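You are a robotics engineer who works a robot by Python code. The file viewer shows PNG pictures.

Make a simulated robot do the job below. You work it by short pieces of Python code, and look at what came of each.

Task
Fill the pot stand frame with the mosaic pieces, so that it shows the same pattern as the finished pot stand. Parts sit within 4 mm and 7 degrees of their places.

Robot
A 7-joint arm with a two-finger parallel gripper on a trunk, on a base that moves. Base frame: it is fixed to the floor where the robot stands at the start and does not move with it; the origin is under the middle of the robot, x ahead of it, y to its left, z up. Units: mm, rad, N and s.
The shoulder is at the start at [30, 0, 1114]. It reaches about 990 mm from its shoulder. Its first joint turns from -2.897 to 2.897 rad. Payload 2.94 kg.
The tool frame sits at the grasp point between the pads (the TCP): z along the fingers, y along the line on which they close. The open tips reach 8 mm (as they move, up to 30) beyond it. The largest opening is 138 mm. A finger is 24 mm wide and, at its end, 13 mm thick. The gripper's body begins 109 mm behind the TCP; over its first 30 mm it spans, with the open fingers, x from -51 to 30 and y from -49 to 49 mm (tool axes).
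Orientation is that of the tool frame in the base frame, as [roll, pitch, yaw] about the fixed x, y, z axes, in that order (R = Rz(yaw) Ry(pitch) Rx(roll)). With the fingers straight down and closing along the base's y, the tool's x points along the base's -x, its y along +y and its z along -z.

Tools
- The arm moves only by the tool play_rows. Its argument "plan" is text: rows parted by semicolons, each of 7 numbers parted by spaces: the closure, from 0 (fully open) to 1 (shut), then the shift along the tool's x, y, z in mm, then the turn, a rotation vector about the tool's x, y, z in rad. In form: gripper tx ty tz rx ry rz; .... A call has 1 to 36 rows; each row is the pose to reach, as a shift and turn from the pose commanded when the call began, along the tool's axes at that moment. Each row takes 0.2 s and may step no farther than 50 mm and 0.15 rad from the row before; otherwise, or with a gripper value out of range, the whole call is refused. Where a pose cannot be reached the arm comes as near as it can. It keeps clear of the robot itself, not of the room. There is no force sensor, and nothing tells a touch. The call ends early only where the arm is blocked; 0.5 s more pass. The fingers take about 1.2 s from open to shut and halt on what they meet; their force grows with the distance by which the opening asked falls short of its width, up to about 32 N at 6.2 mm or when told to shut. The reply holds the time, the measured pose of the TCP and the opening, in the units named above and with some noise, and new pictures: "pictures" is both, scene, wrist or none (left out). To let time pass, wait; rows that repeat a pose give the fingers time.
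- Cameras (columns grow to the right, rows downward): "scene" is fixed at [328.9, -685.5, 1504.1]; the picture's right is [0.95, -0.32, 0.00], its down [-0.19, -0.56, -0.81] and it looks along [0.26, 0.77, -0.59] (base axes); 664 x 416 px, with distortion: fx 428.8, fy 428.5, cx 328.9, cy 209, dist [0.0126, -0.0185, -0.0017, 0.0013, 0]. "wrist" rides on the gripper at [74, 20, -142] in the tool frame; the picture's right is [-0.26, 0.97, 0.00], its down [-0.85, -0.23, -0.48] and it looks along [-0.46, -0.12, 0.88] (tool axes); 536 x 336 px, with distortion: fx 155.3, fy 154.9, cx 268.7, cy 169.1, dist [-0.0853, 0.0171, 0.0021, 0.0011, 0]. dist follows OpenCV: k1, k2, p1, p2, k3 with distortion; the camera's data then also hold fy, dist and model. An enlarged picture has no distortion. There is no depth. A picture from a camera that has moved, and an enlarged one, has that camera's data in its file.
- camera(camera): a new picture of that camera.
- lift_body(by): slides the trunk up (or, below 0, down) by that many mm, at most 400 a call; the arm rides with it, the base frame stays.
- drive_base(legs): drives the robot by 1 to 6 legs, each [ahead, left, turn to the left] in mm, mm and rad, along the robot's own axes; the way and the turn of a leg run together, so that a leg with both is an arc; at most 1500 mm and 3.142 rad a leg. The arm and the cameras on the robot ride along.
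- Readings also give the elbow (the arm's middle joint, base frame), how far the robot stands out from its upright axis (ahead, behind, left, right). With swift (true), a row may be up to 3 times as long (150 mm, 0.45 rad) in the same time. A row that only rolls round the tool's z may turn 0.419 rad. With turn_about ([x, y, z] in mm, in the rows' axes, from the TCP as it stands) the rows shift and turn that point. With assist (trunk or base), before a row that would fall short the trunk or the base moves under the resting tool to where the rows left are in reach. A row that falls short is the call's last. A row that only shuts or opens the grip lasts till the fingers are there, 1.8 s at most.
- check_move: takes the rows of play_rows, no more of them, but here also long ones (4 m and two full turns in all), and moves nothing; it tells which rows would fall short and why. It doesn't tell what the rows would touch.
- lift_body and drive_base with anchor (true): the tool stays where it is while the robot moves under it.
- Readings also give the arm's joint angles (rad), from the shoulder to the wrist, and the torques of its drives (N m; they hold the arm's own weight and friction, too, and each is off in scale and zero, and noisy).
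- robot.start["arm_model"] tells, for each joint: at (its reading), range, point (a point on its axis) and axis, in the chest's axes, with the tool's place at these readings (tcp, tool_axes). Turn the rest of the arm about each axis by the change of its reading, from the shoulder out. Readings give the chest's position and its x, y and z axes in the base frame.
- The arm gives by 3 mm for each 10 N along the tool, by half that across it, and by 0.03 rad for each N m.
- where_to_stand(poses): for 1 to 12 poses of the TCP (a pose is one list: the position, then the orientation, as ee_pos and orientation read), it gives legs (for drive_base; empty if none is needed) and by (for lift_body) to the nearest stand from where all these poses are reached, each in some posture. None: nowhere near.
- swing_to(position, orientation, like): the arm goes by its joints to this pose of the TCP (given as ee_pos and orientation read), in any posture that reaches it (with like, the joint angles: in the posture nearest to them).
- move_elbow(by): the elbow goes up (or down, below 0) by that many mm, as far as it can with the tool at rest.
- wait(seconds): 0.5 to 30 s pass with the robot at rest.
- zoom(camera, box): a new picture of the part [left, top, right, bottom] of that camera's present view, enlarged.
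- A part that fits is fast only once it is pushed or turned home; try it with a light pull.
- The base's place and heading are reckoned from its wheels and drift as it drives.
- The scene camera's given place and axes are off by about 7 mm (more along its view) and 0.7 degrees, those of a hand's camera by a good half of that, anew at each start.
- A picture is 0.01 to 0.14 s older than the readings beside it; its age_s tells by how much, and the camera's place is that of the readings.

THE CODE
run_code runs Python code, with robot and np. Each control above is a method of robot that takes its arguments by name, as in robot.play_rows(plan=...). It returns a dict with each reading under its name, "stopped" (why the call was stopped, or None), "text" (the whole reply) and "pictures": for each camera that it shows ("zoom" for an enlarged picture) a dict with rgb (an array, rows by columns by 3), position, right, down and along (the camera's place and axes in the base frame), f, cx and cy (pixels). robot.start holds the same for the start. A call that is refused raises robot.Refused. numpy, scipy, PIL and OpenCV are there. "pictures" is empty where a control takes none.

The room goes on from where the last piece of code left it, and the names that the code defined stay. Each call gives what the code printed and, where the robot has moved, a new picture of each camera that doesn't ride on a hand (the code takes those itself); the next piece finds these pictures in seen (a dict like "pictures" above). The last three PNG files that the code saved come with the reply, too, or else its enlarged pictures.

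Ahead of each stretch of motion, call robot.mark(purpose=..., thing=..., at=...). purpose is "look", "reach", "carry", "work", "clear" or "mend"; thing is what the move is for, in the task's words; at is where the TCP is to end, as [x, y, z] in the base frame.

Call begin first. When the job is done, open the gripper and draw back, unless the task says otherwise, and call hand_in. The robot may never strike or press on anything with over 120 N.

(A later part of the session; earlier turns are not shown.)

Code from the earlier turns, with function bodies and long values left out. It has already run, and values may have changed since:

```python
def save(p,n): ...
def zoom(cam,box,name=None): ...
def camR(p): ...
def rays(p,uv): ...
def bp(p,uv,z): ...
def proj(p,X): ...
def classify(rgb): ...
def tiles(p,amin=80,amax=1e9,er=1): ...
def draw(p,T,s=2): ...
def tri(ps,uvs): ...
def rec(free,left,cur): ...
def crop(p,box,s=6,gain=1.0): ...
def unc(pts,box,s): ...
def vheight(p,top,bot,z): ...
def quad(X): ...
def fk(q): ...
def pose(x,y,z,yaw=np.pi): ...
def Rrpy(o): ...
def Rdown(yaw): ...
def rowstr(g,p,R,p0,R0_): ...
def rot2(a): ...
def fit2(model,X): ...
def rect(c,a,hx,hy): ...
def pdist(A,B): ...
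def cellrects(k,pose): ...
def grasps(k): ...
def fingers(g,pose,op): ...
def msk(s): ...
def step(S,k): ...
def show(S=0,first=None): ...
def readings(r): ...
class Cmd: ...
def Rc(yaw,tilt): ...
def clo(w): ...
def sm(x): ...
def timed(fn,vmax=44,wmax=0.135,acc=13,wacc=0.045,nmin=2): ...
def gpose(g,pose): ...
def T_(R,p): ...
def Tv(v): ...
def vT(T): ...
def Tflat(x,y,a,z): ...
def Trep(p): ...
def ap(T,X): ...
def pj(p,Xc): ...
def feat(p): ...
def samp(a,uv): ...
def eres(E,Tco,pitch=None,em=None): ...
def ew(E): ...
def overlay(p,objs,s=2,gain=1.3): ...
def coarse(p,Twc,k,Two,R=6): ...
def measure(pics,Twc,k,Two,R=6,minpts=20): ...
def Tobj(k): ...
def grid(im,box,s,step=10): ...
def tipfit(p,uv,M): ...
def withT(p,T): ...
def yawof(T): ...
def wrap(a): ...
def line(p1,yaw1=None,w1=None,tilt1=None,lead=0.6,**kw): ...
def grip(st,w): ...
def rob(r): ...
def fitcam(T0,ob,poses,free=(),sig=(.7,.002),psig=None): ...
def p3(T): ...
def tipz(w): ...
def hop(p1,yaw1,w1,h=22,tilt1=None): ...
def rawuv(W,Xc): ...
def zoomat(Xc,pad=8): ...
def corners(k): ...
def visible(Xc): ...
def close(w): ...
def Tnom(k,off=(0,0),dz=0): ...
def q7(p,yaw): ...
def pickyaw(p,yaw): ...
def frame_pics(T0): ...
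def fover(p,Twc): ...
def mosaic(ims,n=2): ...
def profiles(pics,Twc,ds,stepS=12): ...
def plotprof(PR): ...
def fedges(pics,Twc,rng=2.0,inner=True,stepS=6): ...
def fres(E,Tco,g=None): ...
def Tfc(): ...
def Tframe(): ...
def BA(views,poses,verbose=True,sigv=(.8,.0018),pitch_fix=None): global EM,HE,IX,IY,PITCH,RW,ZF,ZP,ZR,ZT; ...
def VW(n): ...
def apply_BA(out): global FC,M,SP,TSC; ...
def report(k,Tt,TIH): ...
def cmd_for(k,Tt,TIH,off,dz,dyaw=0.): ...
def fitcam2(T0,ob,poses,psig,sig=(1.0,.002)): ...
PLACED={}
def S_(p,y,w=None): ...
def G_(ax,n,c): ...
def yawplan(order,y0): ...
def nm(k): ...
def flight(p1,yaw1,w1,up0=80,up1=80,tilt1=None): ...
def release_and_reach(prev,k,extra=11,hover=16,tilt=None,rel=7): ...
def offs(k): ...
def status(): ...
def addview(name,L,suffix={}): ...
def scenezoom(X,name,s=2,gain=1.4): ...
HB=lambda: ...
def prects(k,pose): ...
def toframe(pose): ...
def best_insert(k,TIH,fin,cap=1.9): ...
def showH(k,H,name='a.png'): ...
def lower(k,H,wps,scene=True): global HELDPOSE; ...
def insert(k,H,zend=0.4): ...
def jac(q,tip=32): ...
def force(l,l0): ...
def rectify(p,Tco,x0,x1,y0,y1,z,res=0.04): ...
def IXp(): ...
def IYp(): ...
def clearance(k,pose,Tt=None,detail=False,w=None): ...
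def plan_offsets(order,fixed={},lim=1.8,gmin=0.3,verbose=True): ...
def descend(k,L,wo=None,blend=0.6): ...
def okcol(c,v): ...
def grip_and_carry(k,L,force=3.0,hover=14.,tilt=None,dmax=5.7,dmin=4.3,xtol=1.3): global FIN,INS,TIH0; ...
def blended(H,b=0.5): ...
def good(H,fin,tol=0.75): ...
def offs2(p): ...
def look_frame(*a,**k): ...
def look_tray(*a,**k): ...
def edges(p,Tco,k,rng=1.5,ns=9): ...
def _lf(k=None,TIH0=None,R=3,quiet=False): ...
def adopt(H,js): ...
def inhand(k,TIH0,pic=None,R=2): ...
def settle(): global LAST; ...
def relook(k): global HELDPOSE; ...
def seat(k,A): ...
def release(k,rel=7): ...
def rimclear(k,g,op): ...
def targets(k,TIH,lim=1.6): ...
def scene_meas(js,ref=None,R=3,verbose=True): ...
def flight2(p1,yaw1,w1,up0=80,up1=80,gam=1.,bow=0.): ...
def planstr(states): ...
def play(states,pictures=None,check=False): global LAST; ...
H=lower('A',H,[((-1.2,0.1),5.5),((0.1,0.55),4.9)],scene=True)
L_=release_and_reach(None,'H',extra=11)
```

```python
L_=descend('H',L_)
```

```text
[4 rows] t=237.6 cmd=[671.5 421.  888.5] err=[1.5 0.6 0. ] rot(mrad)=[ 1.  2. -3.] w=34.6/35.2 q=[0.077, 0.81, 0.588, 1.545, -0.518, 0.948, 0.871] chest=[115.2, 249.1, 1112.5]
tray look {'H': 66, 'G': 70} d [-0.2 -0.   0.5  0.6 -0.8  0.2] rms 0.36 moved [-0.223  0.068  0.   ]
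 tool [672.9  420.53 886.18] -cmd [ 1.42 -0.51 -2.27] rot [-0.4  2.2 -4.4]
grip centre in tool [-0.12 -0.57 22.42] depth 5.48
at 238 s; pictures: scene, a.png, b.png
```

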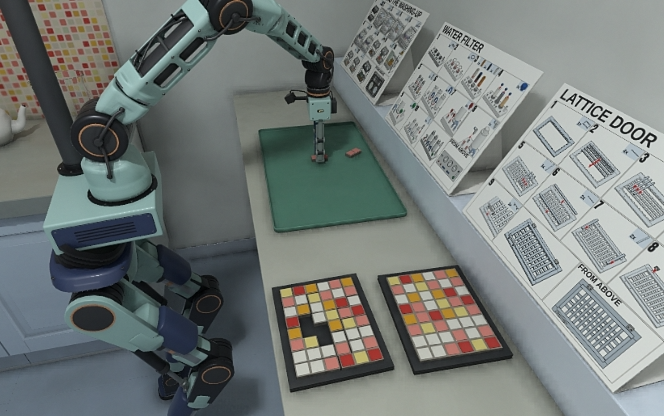

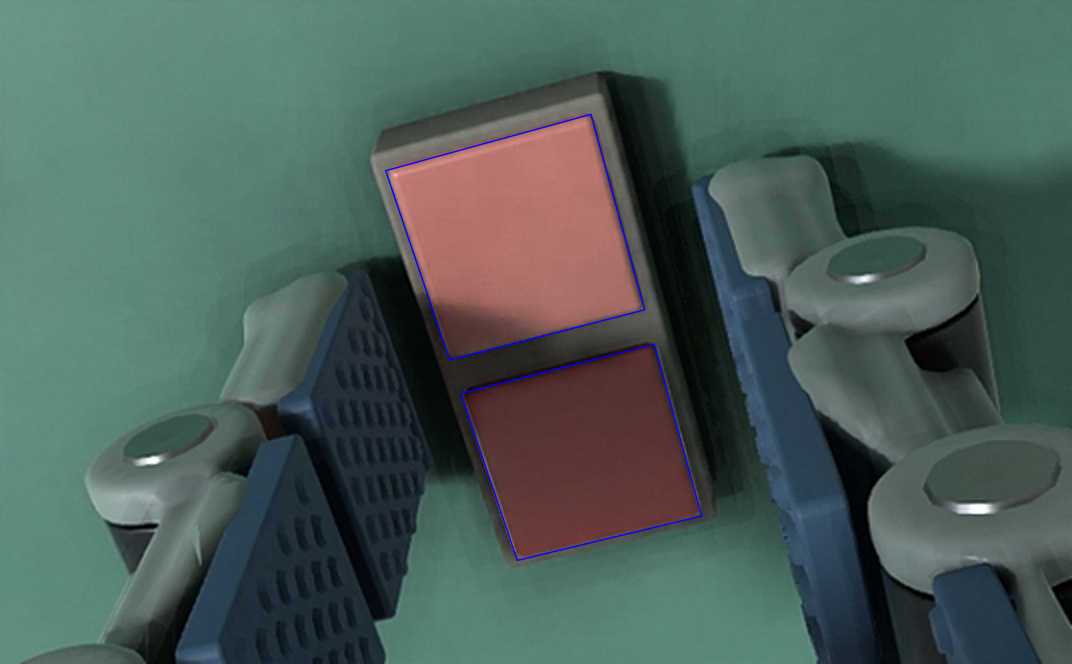

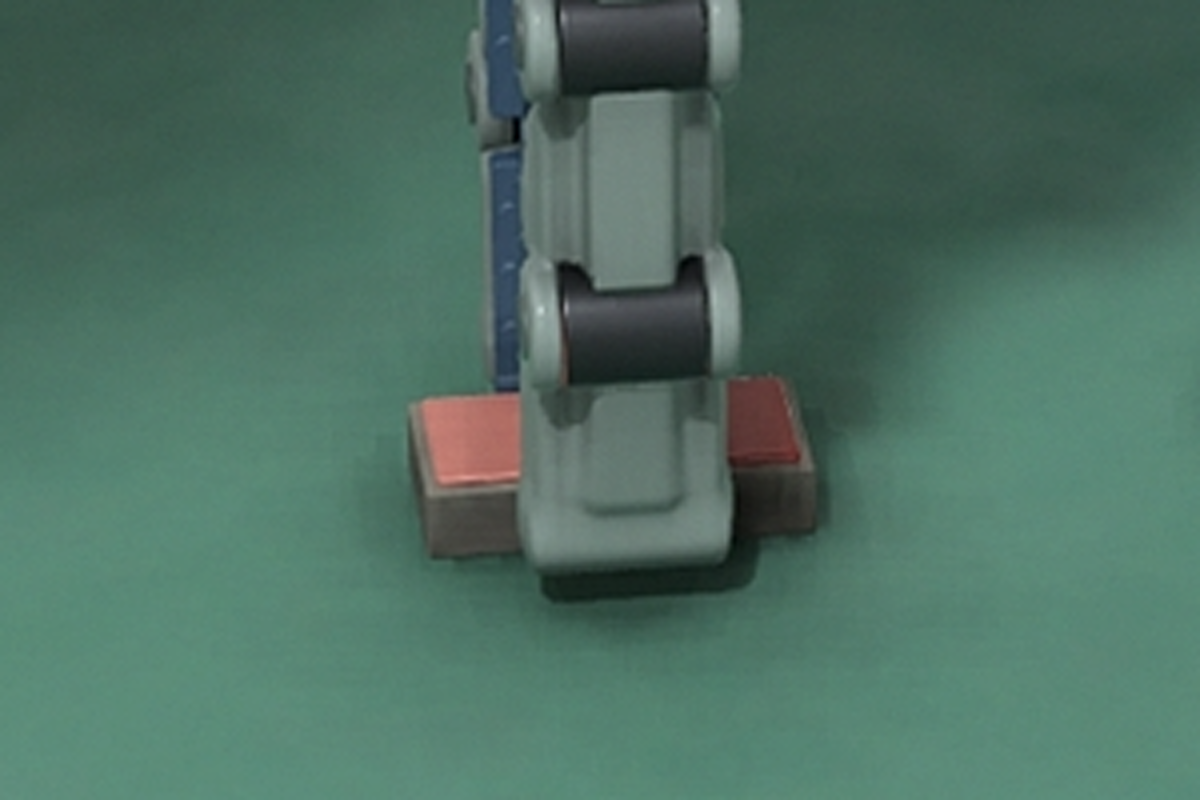

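```python
H=grip_and_carry('H',L_,hover=14.5)
```

```text
[1 rows] t=238.4 cmd=[671.5 421.  888.5] err=[1.3 0.5 0.1] rot(mrad)=[ 1.  2. -3.] w=24.6/21.2 q=[0.077, 0.81, 0.59, 1.546, -0.518, 0.948, 0.871] chest=[115.1, 249.1, 1112.5]
tray look {'H': 64, 'G': 58} d [-0.1  0.   0.6  0.6 -0.9  0.1] rms 0.37 moved [ 0.177  0.517 -0.007]
 tool [672.77 420.42 886.25] -cmd [ 1.29 -0.62 -2.2 ] rot [-0.4  2.2 -4.2]
gripped: centre [-0.29  0.01 22.49] depth 5.41 width 24.6
x {'H': 1.27, 'G': 1.09}
y {'H': 1.1, 'G': 1.61}
final [ 0.02 -0.  ] {'P': 1.01, 'R': 0.97, 'K': 1.59, 'A': 0.99} insert [-0.29 -0.03] {'P': 0.98, 'R': 1.28, 'K': 1.28, 'A': 1.02}
[21 rows] t=242.9 cmd=[ 478.6 -211.7  905.9] err=[-2.   0.   2.3] rot(mrad)=[-5.  2. -1.] w=24.6/21.2 q=[1.499, 0.932, 0.906, 1.484, -0.789, 1.114, -1.918] chest=[115.6, 248.5, 1116.3]
frame look {'#': 96, 'S': 1110, 'I': 56, 'L': 98, 'N': 101, 'O': 72, 'P': 108, 'F': 108, 'Q': 107, 'R': 64, 'M': 94, 'C': 23, 'E': 58, 'J': 32, 'K': 86, 'A': 31} d [-0.5  0.4  0.2 -0.5  1.3  0.8] rms 0.28 moved {}
 tool [ 477.34 -210.44  906.14] -cmd [-1.23  1.29  0.2 ] rot [-4.6  5.2 -1.4]
in hand 60 change [-0.07  0.15  0.    0.21 -1.64  2.55] rms 0.45 yaw 0.2 c [-0.22  0.17 22.49]
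piece vs place [-2.66  1.64 15.8 ] rot mrad [-1.3  5.7  1.1]
at 243 s; pictures: scene, a.png
```

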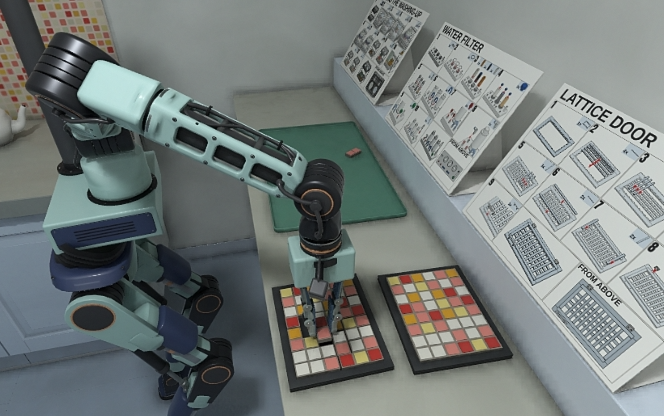

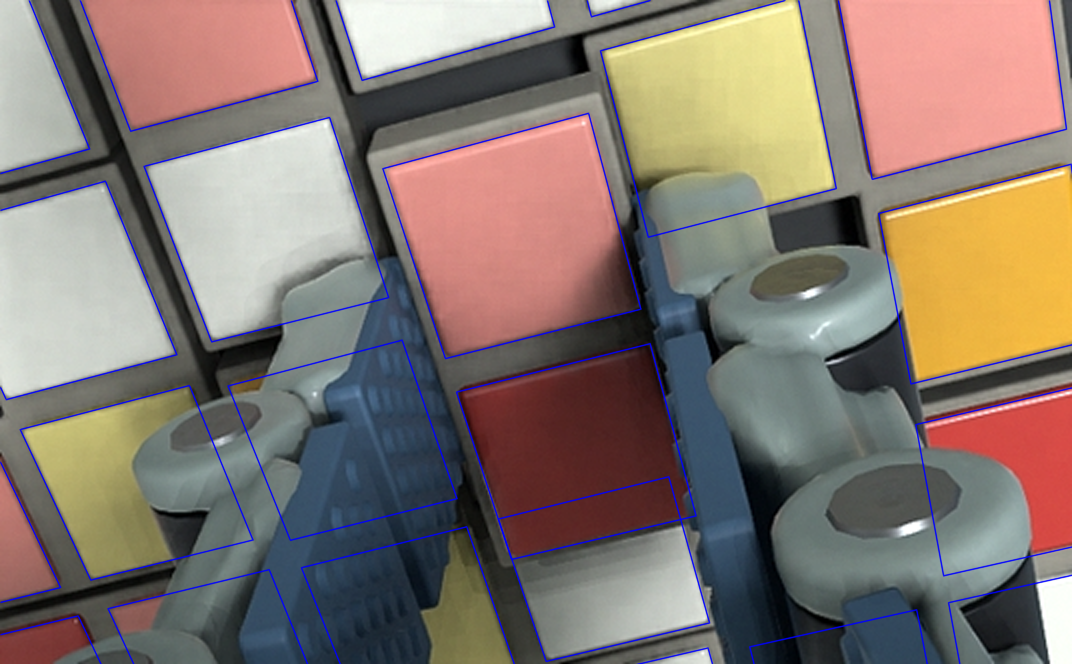

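```python
H=lower('H',blended(H,0.4),[((-0.5,0.2),13.6),((-0.3,0.0),11.8)],scene=False);print({j:v.round(2) for j,v in H['mv'].items() if j in 'RPAK#'})
```

```text
[2 rows] t=243.6 cmd=[ 480.  -212.8  902.6] err=[-0.4  0.7  1.3] rot(mrad)=[-5.  2. -0.] w=24.6/21.2 q=[1.491, 0.942, 0.901, 1.477, -0.791, 1.11, -1.916] chest=[115.5, 248.5, 1116.3]
frame look {'#': 93, 'S': 1082, 'B': 22, 'I': 58, 'L': 101, 'N': 101, 'O': 69, 'P': 108, 'F': 108, 'Q': 107, 'R': 55, 'M': 92, 'E': 45, 'J': 35, 'K': 101, 'A': 30} d [-0.5 -0.   0.3 -1.7  0.3  0.3] rms 0.29 moved {}
 tool [ 479.82 -211.19  901.97] -cmd [-0.19  1.59 -0.68] rot [-3.8  4.8 -1.7]
in hand 60 change [-0.07  0.15 -0.    0.26 -1.44  2.67] rms 0.43 yaw 0.1 c [-0.22  0.17 22.49]
piece vs place [-0.12  1.14 11.62] rot mrad [-0.7  5.5 -0.2]
asked [-0.3  0. ] 11.8 got [-0.12  1.14 11.32] gaps {'P': 2.14, 'R': 1.12, 'K': 1.45, 'A': -0.15} torque [0.08, -17.66, 6.62, -5.1]
{'#': array([-0.05, -0.04, -0.14]), 'P': array([-0.04, -0.04,  0.82]), 'R': array([-0.07,  0.  ,  0.37]), 'K': array([-0.12, -0.09,  1.48]), 'A': array([ 0.03, -0.11,  0.99])}
at 244 s; pictures: scene, a.png
```

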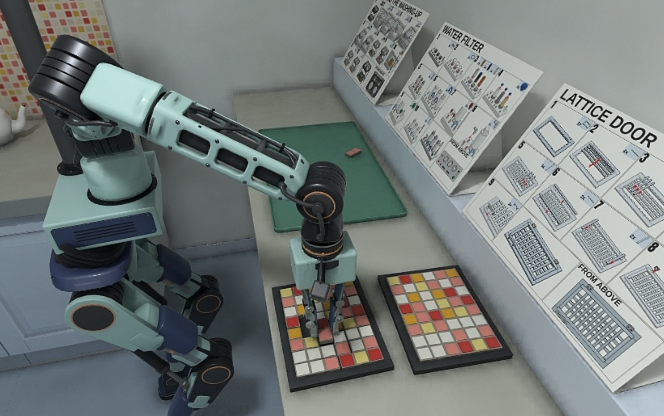

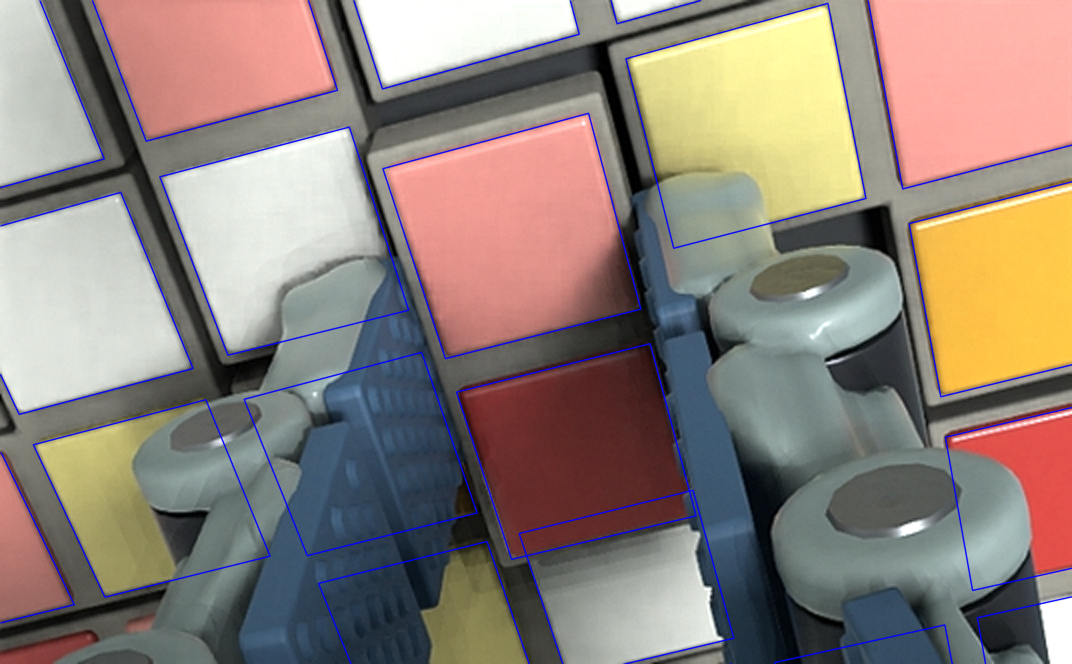

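```python
H=lower('H',H,[((-0.15,0.0),11.1)],scene=False)
```

```text
[1 rows] t=244.3 cmd=[ 479.9 -213.9  902.4] err=[0.2 0.5 2.4] rot(mrad)=[ 4. -1. -2.] w=24.6/21.2 q=[1.492, 0.949, 0.902, 1.461, -0.785, 1.119, -1.929] chest=[115.6, 248.4, 1116.3]
frame look {'#': 94, 'S': 1086, 'B': 24, 'I': 66, 'L': 105, 'N': 101, 'O': 65, 'P': 108, 'F': 108, 'Q': 108, 'R': 49, 'M': 86, 'E': 45, 'J': 35, 'K': 100, 'A': 33} d [-0.1 -0.4  0.5 -1.5 -0.1  1.3] rms 0.3 moved {}
 tool [ 480.37 -213.28  902.34] -cmd [ 0.5   0.62 -0.08] rot [ 4.4  1.9 -0.7]
in hand 60 change [-0.06  0.15 -0.    0.28 -1.38  2.77] rms 0.42 yaw -0.0 c [-0.23  0.16 22.49]
piece vs place [ 0.66 -0.71 12.  ] rot mrad [7.6 3.3 1.1]
asked [-0.15  0.  ] 11.1 got [ 0.66 -0.71 11.7 ] gaps {'P': 0.29, 'R': 0.29, 'K': 2.24, 'A': 0.42} torque [0.44, -18.17, 7.11, -4.94]
at 244 s; pictures: scene, a.png
```

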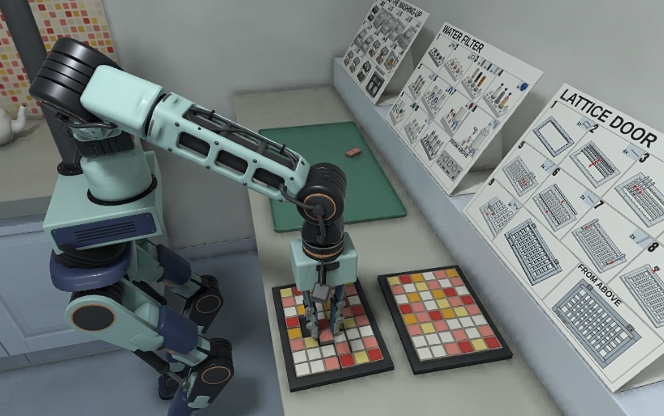

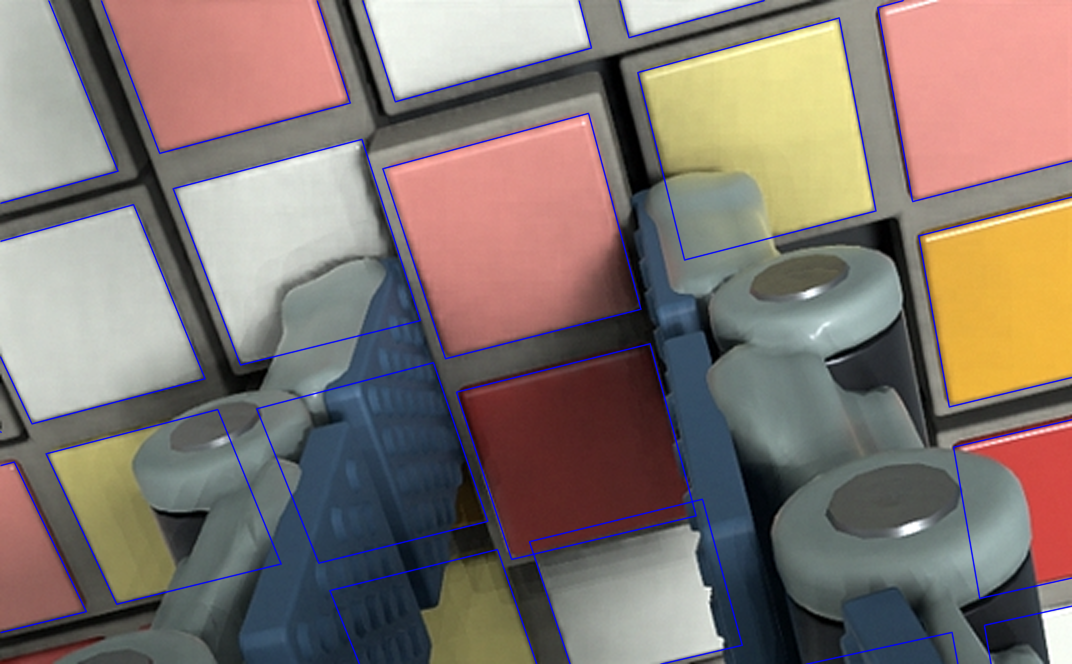

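```python
H=lower('H',H,[((0.1,-0.35),10.7)],scene=False)
```

```text
[1 rows] t=244.8 cmd=[ 479.3 -213.5  901.4] err=[-0.7  1.4  2.1] rot(mrad)=[ 4. -1. -1.] w=24.6/21.2 q=[1.496, 0.948, 0.902, 1.47, -0.785, 1.114, -1.927] chest=[115.5, 248.6, 1116.3]
frame look {'#': 94, 'S': 1076, 'B': 21, 'I': 57, 'L': 102, 'N': 101, 'O': 71, 'P': 108, 'F': 108, 'Q': 108, 'R': 54, 'M': 91, 'C': 20, 'E': 47, 'J': 36, 'K': 100, 'A': 31} d [ 0.1  0.   0.6 -0.5  2.   2. ] rms 0.3 moved {}
 tool [ 479.17 -211.98  901.38] -cmd [-0.16  1.52 -0.04] rot [3.9 2.2 0.2]
in hand 59 change [-0.07  0.15 -0.01  0.33 -1.23  2.73] rms 0.43 yaw -0.0 c [-0.23  0.16 22.49]
piece vs place [-0.64  0.47 11.04] rot mrad [7.  3.7 0.9]
asked [ 0.1  -0.35] 10.7 got [-0.64  0.47 10.73] gaps {'P': 1.46, 'R': 1.62, 'K': 0.93, 'A': 0.53} torque [0.32, -17.87, 6.84, -5.1]
at 245 s; pictures: scene, a.png
```

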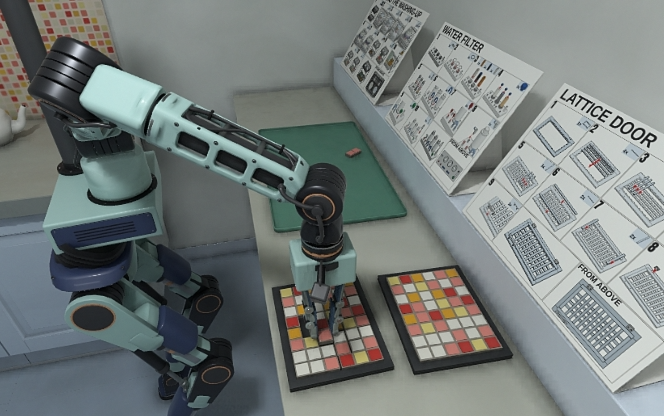

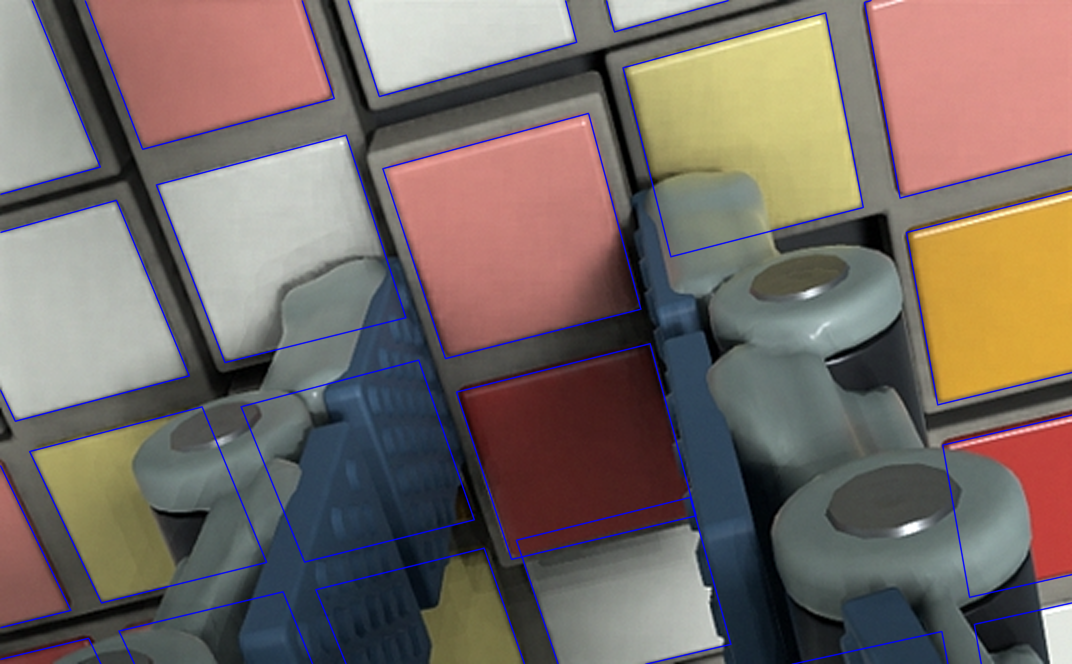

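```python
H=lower('H',H,[((-0.4,0.2),8.6),((0.1,0.0),6.8)],scene=True);print({j:v.round(2) for j,v in H['mv'].items() if j in 'RPAK#'})
```

```text
[2 rows] t=245.5 cmd=[ 480.  -214.   897.5] err=[-0.9 -0.4  0.9] rot(mrad)=[ 4. -1. -0.] w=24.6/21.2 q=[1.491, 0.956, 0.895, 1.464, -0.791, 1.108, -1.927] chest=[115.5, 248.5, 1116.3]
frame look {'#': 94, 'S': 1057, 'B': 25, 'I': 64, 'L': 103, 'N': 103, 'O': 71, 'P': 108, 'F': 108, 'Q': 107, 'R': 61, 'M': 88, 'E': 45, 'J': 39, 'K': 99, 'A': 40} d [ 0.3 -0.3 -0.5 -0.8  1.3  1.6] rms 0.3 moved {'P': [0.0, -0.54, -9.1]}
 tool [ 479.46 -213.64  896.66] -cmd [-0.58  0.39 -0.83] rot [4.1 2.6 0.3]
in hand 60 change [-0.07  0.15 -0.01  0.29 -1.31  2.73] rms 0.43 yaw -0.0 c [-0.22  0.16 22.49]
piece vs place [-0.22 -1.15  6.32] rot mrad [7.2 4.  0.2]
asked [0.1 0. ] 6.8 got [-0.22 -1.15  6.01] gaps {'P': -0.15, 'R': 1.2, 'K': 1.35, 'A': 1.29} torque [0.0, -18.03, 6.61, -5.02]
{'#': array([-0.03, -0.03, -0.44]), 'P': array([ 0.  , -0.54, -9.1 ]), 'R': array([-0.04, -0.01,  1.11]), 'K': array([-0.05, -0.05,  0.45]), 'A': array([-0.01, -0.07,  0.38])}
at 246 s; pictures: scene, a.png, b.png
```

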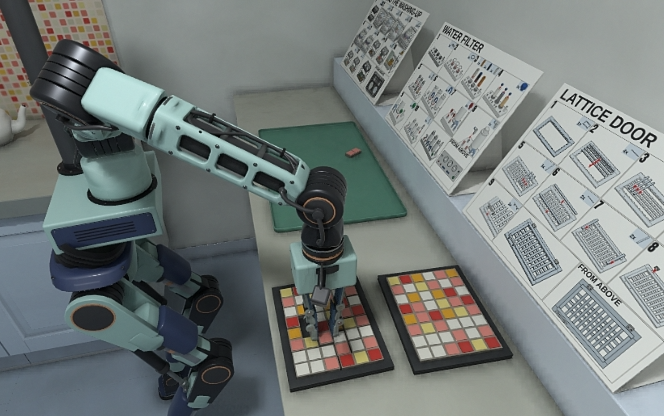

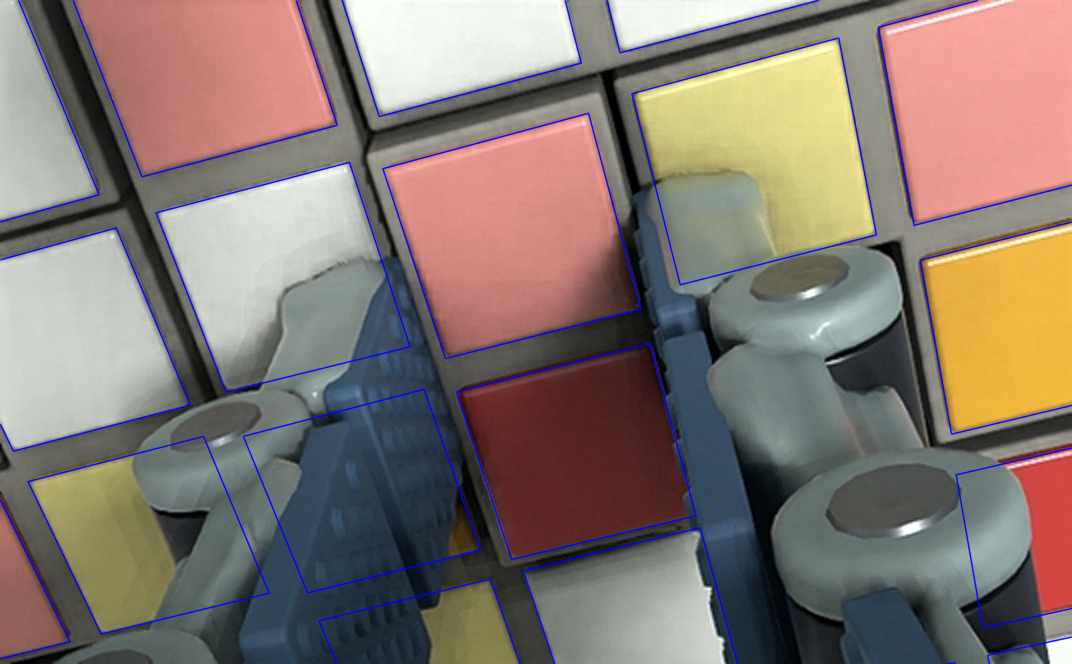

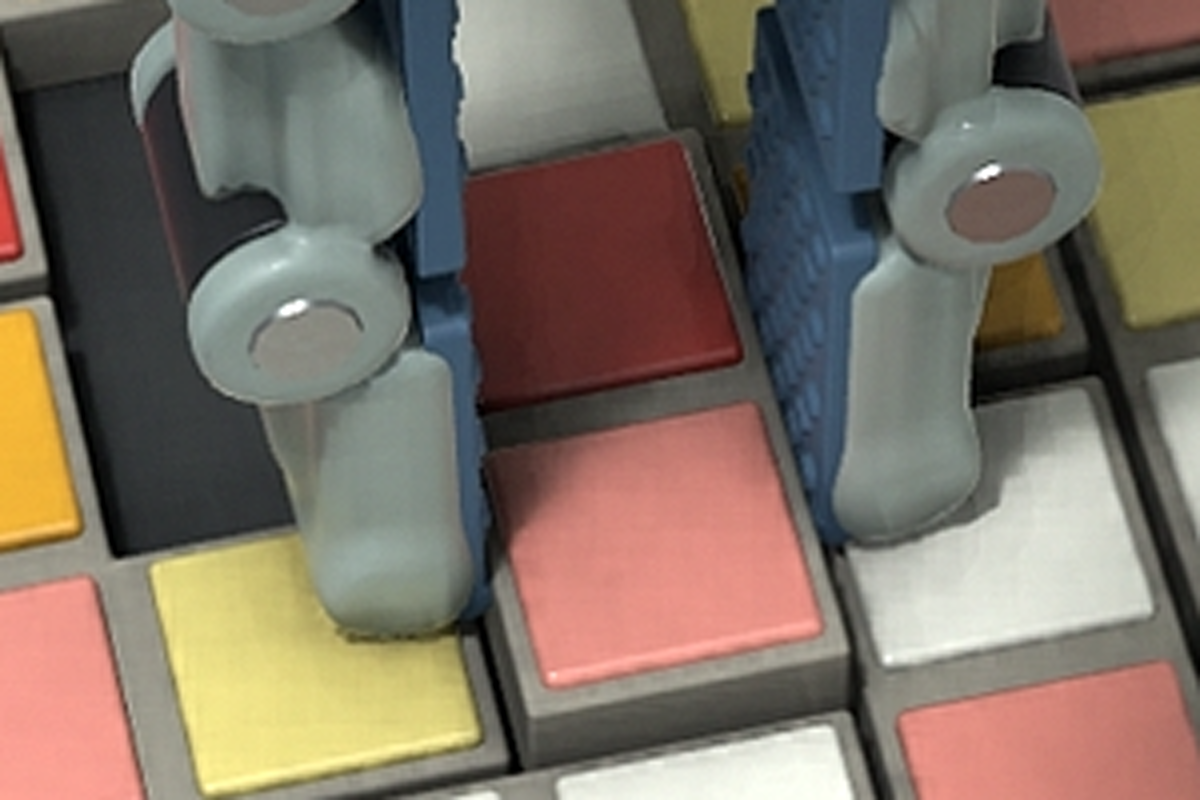

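```python
adopt(H,'P')
H=lower('H',H,[((0.6,-0.6),6.3)],scene=False);print({j:v.round(2) for j,v in H['mv'].items() if j in 'RPAK#'})
```

```text
[1 rows] t=246.1 cmd=[ 480.9 -213.6  897.8] err=[-0.   0.2  1.6] rot(mrad)=[ 4. -1. -0.] w=24.6/21.2 q=[1.487, 0.956, 0.894, 1.463, -0.791, 1.11, -1.923] chest=[115.5, 248.6, 1116.3]
frame look {'#': 93, 'S': 1048, 'B': 26, 'I': 67, 'L': 106, 'N': 105, 'O': 67, 'P': 108, 'F': 108, 'Q': 107, 'R': 55, 'M': 86, 'E': 46, 'J': 45, 'K': 100, 'A': 37} d [-0.4 -0.4 -0.7  0.3  1.5  2.2] rms 0.31 moved {'R': [0.51, -0.02, -2.41], 'A': [0.64, -0.07, 7.49]}
 tool [ 480.99 -212.71  896.59] -cmd [ 0.08  0.84 -1.19] rot [3.4 2.3 0.7]
in hand 60 change [-0.06  0.15 -0.01  0.31 -1.3   2.9 ] rms 0.41 yaw -0.2 c [-0.23  0.17 22.5 ]
piece vs place [ 1.22 -0.1   6.24] rot mrad [6.6 3.7 0.5]
asked [ 0.6 -0.6] 6.3 got [ 1.22 -0.1   5.94] gaps {'P': 1.58, 'R': -0.25, 'K': 2.79, 'A': -0.16} torque [-0.44, -17.11, 6.64, -5.53]
{'#': array([-0.03, -0.04, -0.26]), 'P': array([ 0.01, -0.02,  0.16]), 'R': array([ 0.51, -0.02, -2.41]), 'K': array([-0.07, -0.07,  1.22]), 'A': array([ 0.64, -0.07,  7.49])}
at 246 s; pictures: scene, a.png
```

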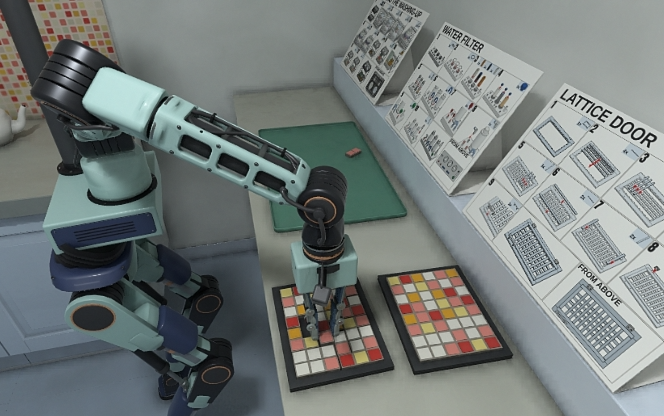

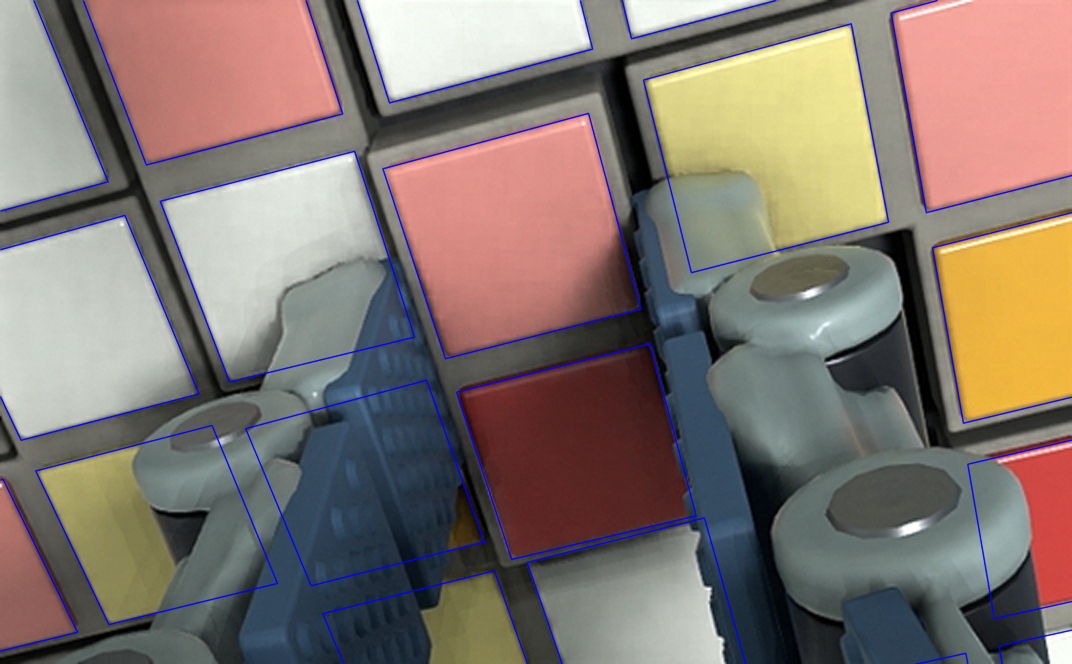

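```python
adopt(H,'RA')
A_=release('H')
```

```text
[1 rows] t=246.6 cmd=[ 480.9 -213.6  897.8] err=[0.1 0.2 1.7] rot(mrad)=[ 4. -1. -0.] w=31.1/31.2 q=[1.487, 0.956, 0.894, 1.463, -0.791, 1.11, -1.923] chest=[115.5, 248.6, 1116.3]
frame look {'#': 93, 'S': 1054, 'B': 38, 'I': 81, 'L': 107, 'N': 100, 'O': 72, 'P': 108, 'F': 108, 'Q': 108, 'R': 64, 'M': 78, 'E': 53, 'J': 34, 'K': 98, 'A': 72, 'H': 72} d [-0.4 -0.4 -0.7  0.4  1.6  2.4] rms 0.32 moved {'R': [0.65, -0.05, 9.23]}
 tool [ 481.05 -212.66  896.71] -cmd [ 0.14  0.89 -1.06] rot [3.3 2.5 0.5]
released H shift [ 0.01  0.22 -3.98] seat [-0.06  0.02  0.16 -2.89 -1.21 -0.5 ]
placed {'B': [-0.21, 0.58, -0.05], 'I': [-0.09, 0.62, -0.09], 'L': [0.39, -0.31, -0.07], 'N': [0.35, -0.54, 0.1], 'O': [0.94, -0.32, 0.19], 'P': [-0.59, -0.54, -0.52], 'F': [-0.58, 0.0, -0.66], 'Q': [0.95, -0.58, 0.08], 'R': [0.48, -1.21, -0.77], 'M': [0.71, -0.67, 0.26], 'C': [-0.01, -0.29, 0.05], 'E': [0.65, 0.45, -0.14], 'D': [0.19, 0.56, -0.08], 'J': [-0.16, 0.97, -0.33], 'K': [-0.58, -0.26, -0.1], 'A': [0.66, 0.18, 0.83], 'H': [1.26, 0.12, -0.2]}
at 247 s; pictures: scene, a.png, b.png
```

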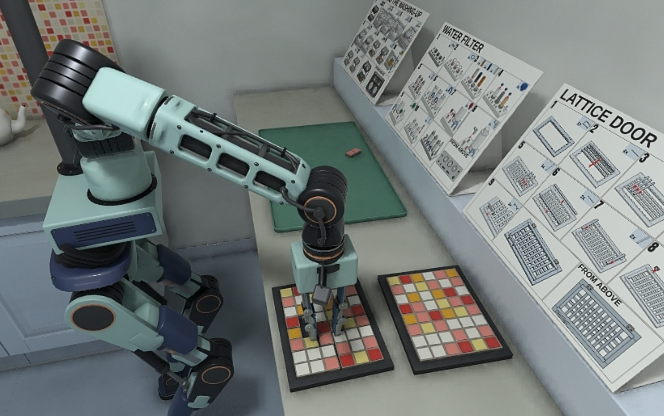

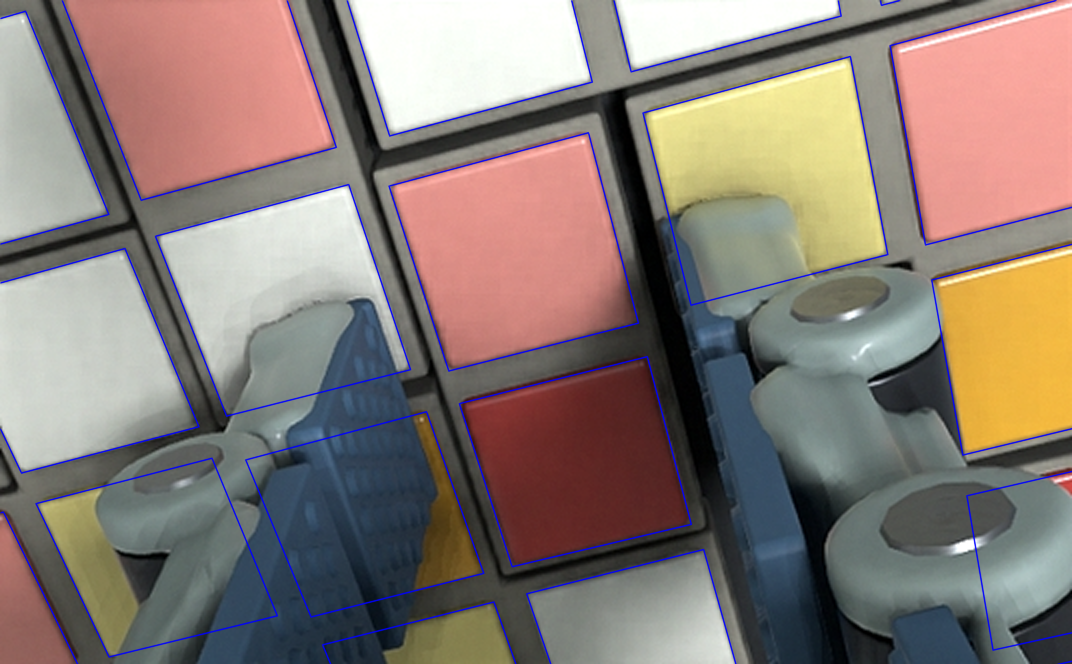

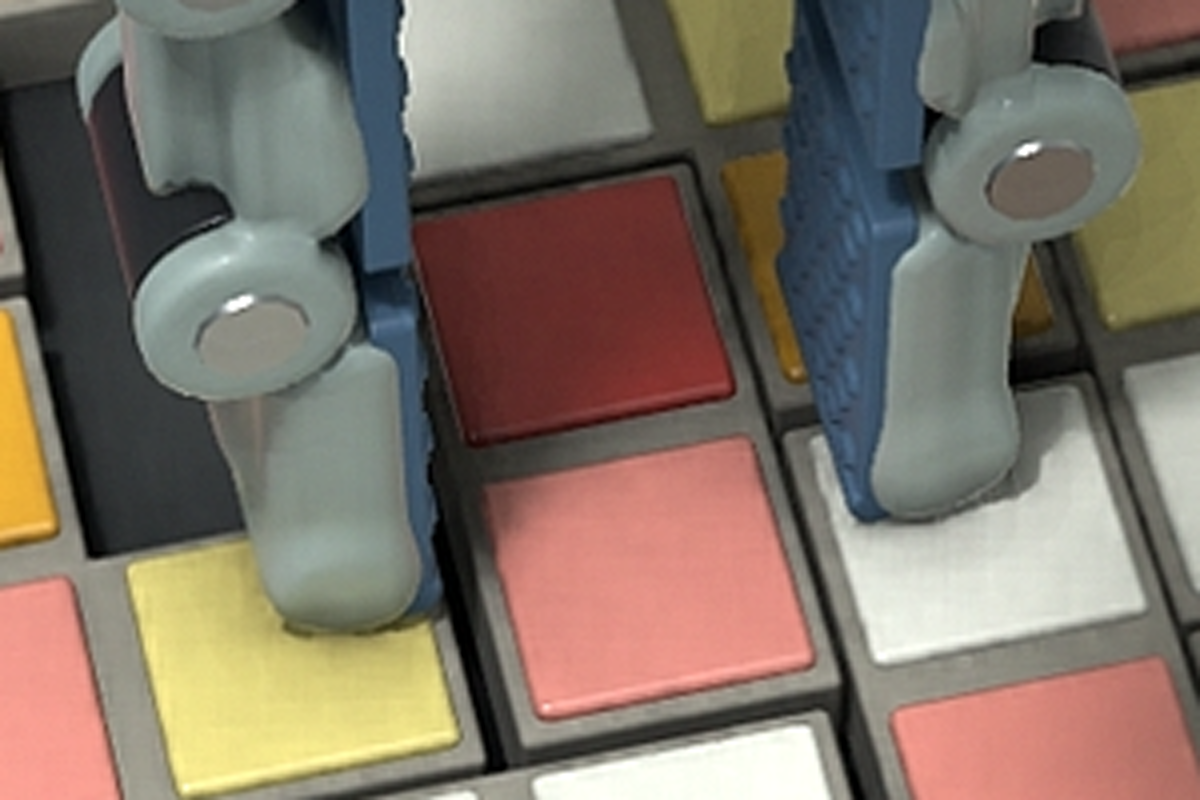

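```python
adopt(A_,'RA')
L_=release_and_reach(None,'G',extra=11)
Sm=scene_meas([j for j in PLACED if j in 'RAHKJPOC'],ref='MQNFLBIED')
```

```text
[22 rows] t=251.4 cmd=[782.1 418.5 909.3] err=[-0.7 -0.   0.8] rot(mrad)=[ 1. -3.  0.] w=34.7/35.2 q=[0.023, 1.079, 0.656, 0.963, -0.6, 1.26, 0.066] chest=[115.5, 248.6, 1116.0]
tray look {'G': 72} d [-0.  -0.1  0.1  0.5 -0.1 -0.1] rms 0.22 moved [0.042 0.513 0.004]
 tool [782.57 418.66 907.52] -cmd [ 0.44  0.16 -1.79] rot [ 0.5 -1.1  2.7]
grip centre in tool [[-0.15 -0.88 43.76]]
{'O': 72, 'P': 99, 'R': 66, 'C': 108, 'J': 108, 'K': 108, 'A': 108, 'H': 72, 'M': 108, 'Q': 107, 'N': 106, 'F': 108, 'L': 107, 'B': 71, 'I': 108, 'E': 72, 'D': 106} d [-0.5 -0.9  0.8 -1.   0.4 -0.7] 0.22 {'O': [-0.11, -0.04, -0.02], 'P': [-0.03, 0.08, 0.04], 'R': [0.09, 0.18, 0.13], 'C': [0.08, -0.04, 0.23], 'J': [0.01, -0.05, -0.02], 'K': [-0.06, 0.0, 0.11], 'A': [0.07, 0.23, 0.21], 'H': [0.01, 0.02, 0.06], 'M': [-0.08, -0.01, -0.01], 'Q': [0.02, -0.06, -0.06], 'N': [0.1, -0.09, -0.09], 'F': [0.02, 0.08, 0.19], 'L': [0.05, 0.28, 0.02], 'B': [0.04, 0.01, -0.02], 'I': [-0.1, -0.14, -0.04], 'E': [-0.05, -0.06, 0.04], 'D': [0.01, 0.07, 0.08]}
at 251 s; pictures: scene, a.png
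```

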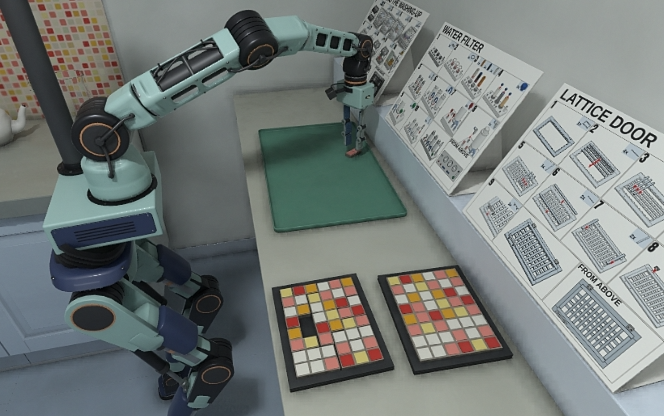

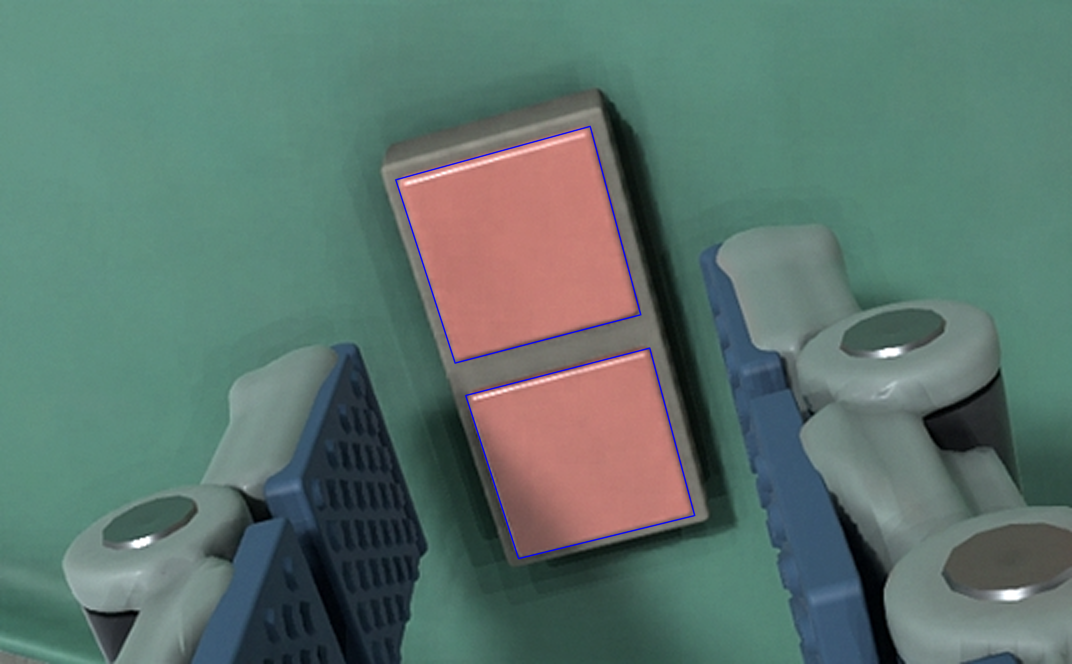

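```python
DEPTH=4.6
L_=descend('G',L_)
```

```text
[4 rows] t=252.5 cmd=[782.3 418.5 888.6] err=[ 0.8 -0.5 -0.9] rot(mrad)=[-0. -3.  2.] w=34.7/35.2 q=[0.03, 1.107, 0.668, 0.976, -0.628, 1.232, 0.08] chest=[116.3, 248.6, 1113.6]
tray look {'G': 72} d [ 0.  -0.2  0.3  1.4 -0.6 -0.3] rms 0.38 moved [ 0.043 -0.521 -0.001]
 tool [782.86 417.71 886.53] -cmd [ 0.53 -0.84 -2.1 ] rot [ 2.3 -1.   1.3]
grip centre in tool [-0.13 -0.43 22.76] depth 5.14
at 253 s; pictures: scene, a.png, b.png
```

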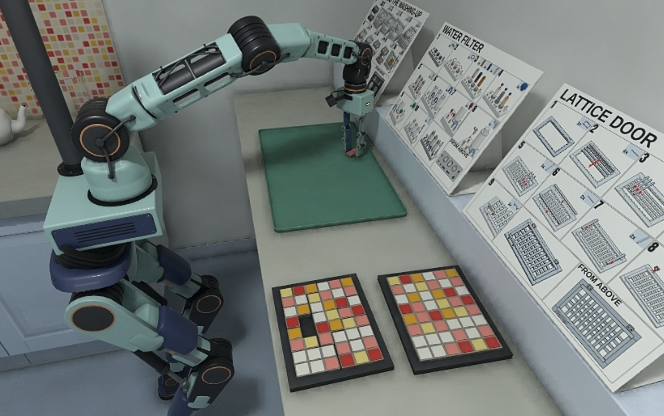

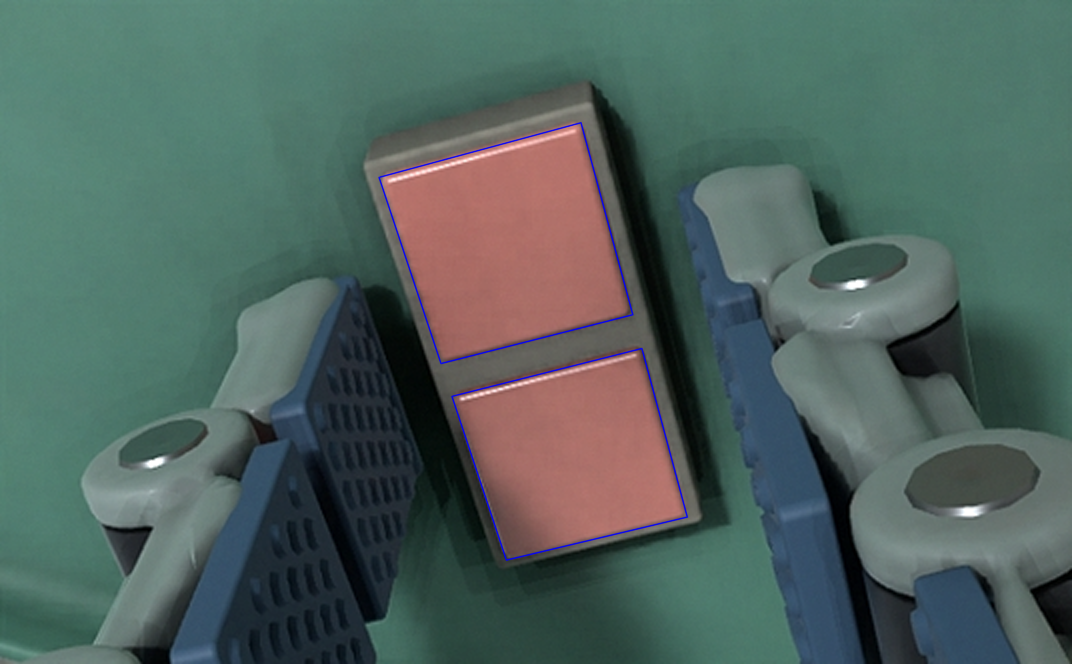

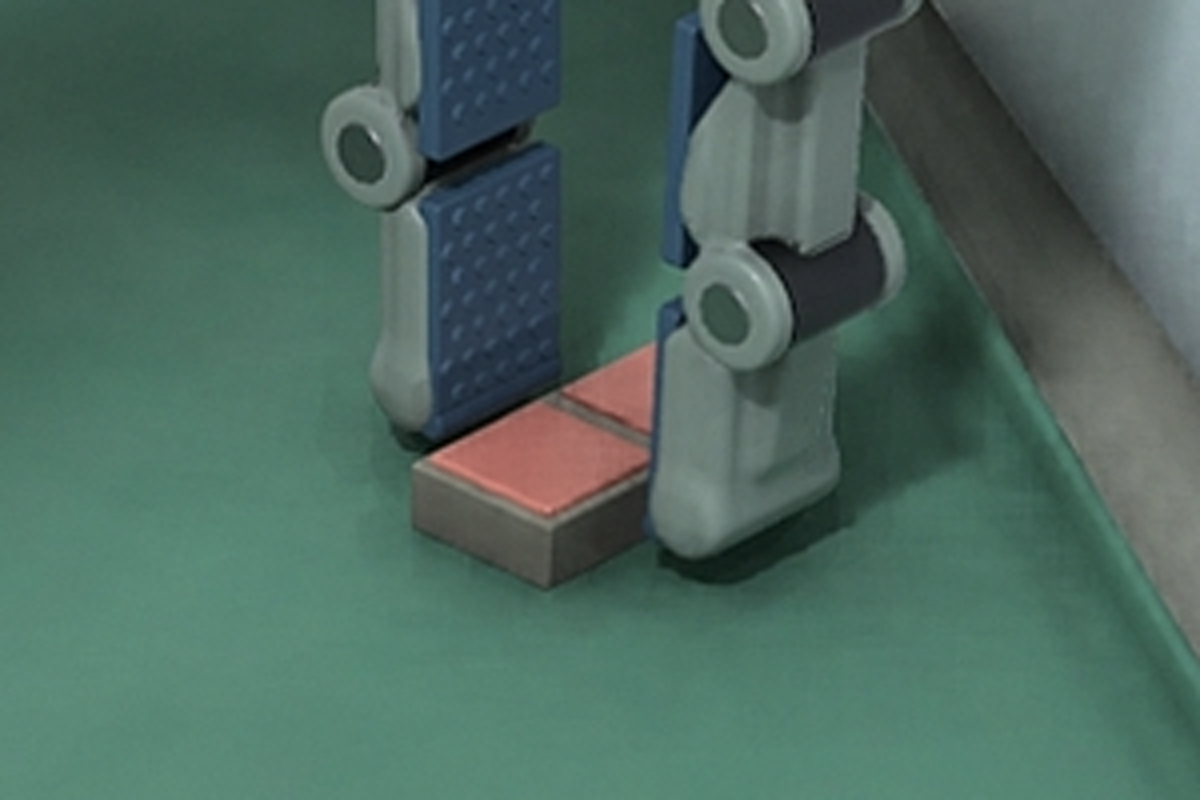

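```python
OFFS2=np.array([-0.7,1.1,-0.3])
H=grip_and_carry('G',L_,hover=14.0)
```

```text
[1 rows] t=253.3 cmd=[782.3 418.5 888.6] err=[ 0.9 -0.8 -1. ] rot(mrad)=[-0. -3.  2.] w=25.0/21.2 q=[0.031, 1.107, 0.668, 0.976, -0.628, 1.232, 0.08] chest=[116.3, 248.6, 1113.6]
tray look {'G': 69} d [-0.  -0.3  0.6  1.5 -0.3 -0.2] rms 0.44 moved [-0.177  0.153  0.001]
 tool [782.98 417.41 886.19] -cmd [ 0.65 -1.14 -2.44] rot [ 2.4 -1.1  1. ]
gripped: centre [-0.06  0.11 22.42] depth 5.48 width 25.0
x {'G': 1.42}
y {'G': 1.61}
final [-0. -0.] {'O': 2.02, 'J': 1.19, 'K': 1.27, 'A': 1.41, 'H': 2.26} insert [0.02 0.36] {'O': 2.0, 'J': 1.22, 'K': 1.55, 'A': 1.38, 'H': 2.24}
[22 rows] t=258.2 cmd=[ 457.6 -185.7  904.9] err=[ 1.3 -0.3  1.4] rot(mrad)=[-4.  5. -2.] w=25.0/21.2 q=[1.552, 0.873, 0.916, 1.62, -0.784, 1.052, -1.876] chest=[116.4, 248.6, 1114.3]
frame look {'#': 96, 'S': 811, 'L': 34, 'N': 94, 'O': 49, 'P': 108, 'F': 108, 'Q': 99, 'R': 72, 'M': 106, 'C': 107, 'E': 72, 'D': 44, 'J': 19, 'K': 102, 'A': 50, 'H': 55} d [ 0.2 -0.1 -0.1 -1.   1.1  1.6] rms 0.3 moved {'L': [0.18, 0.38, -0.01]}
 tool [ 458.91 -185.78  904.14] -cmd [ 1.3  -0.06 -0.73] rot [-4.5  7.7 -3.3]
in hand 61 change [ 0.03  0.05 -0.01  0.21 -1.48  0.23] rms 0.34 yaw -1.5 c [-0.1   0.17 22.43]
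piece vs place [ 1.94 -0.74 13.86] rot mrad [-5.7  5.8 -3.1]
at 258 s; pictures: scene, a.png
```

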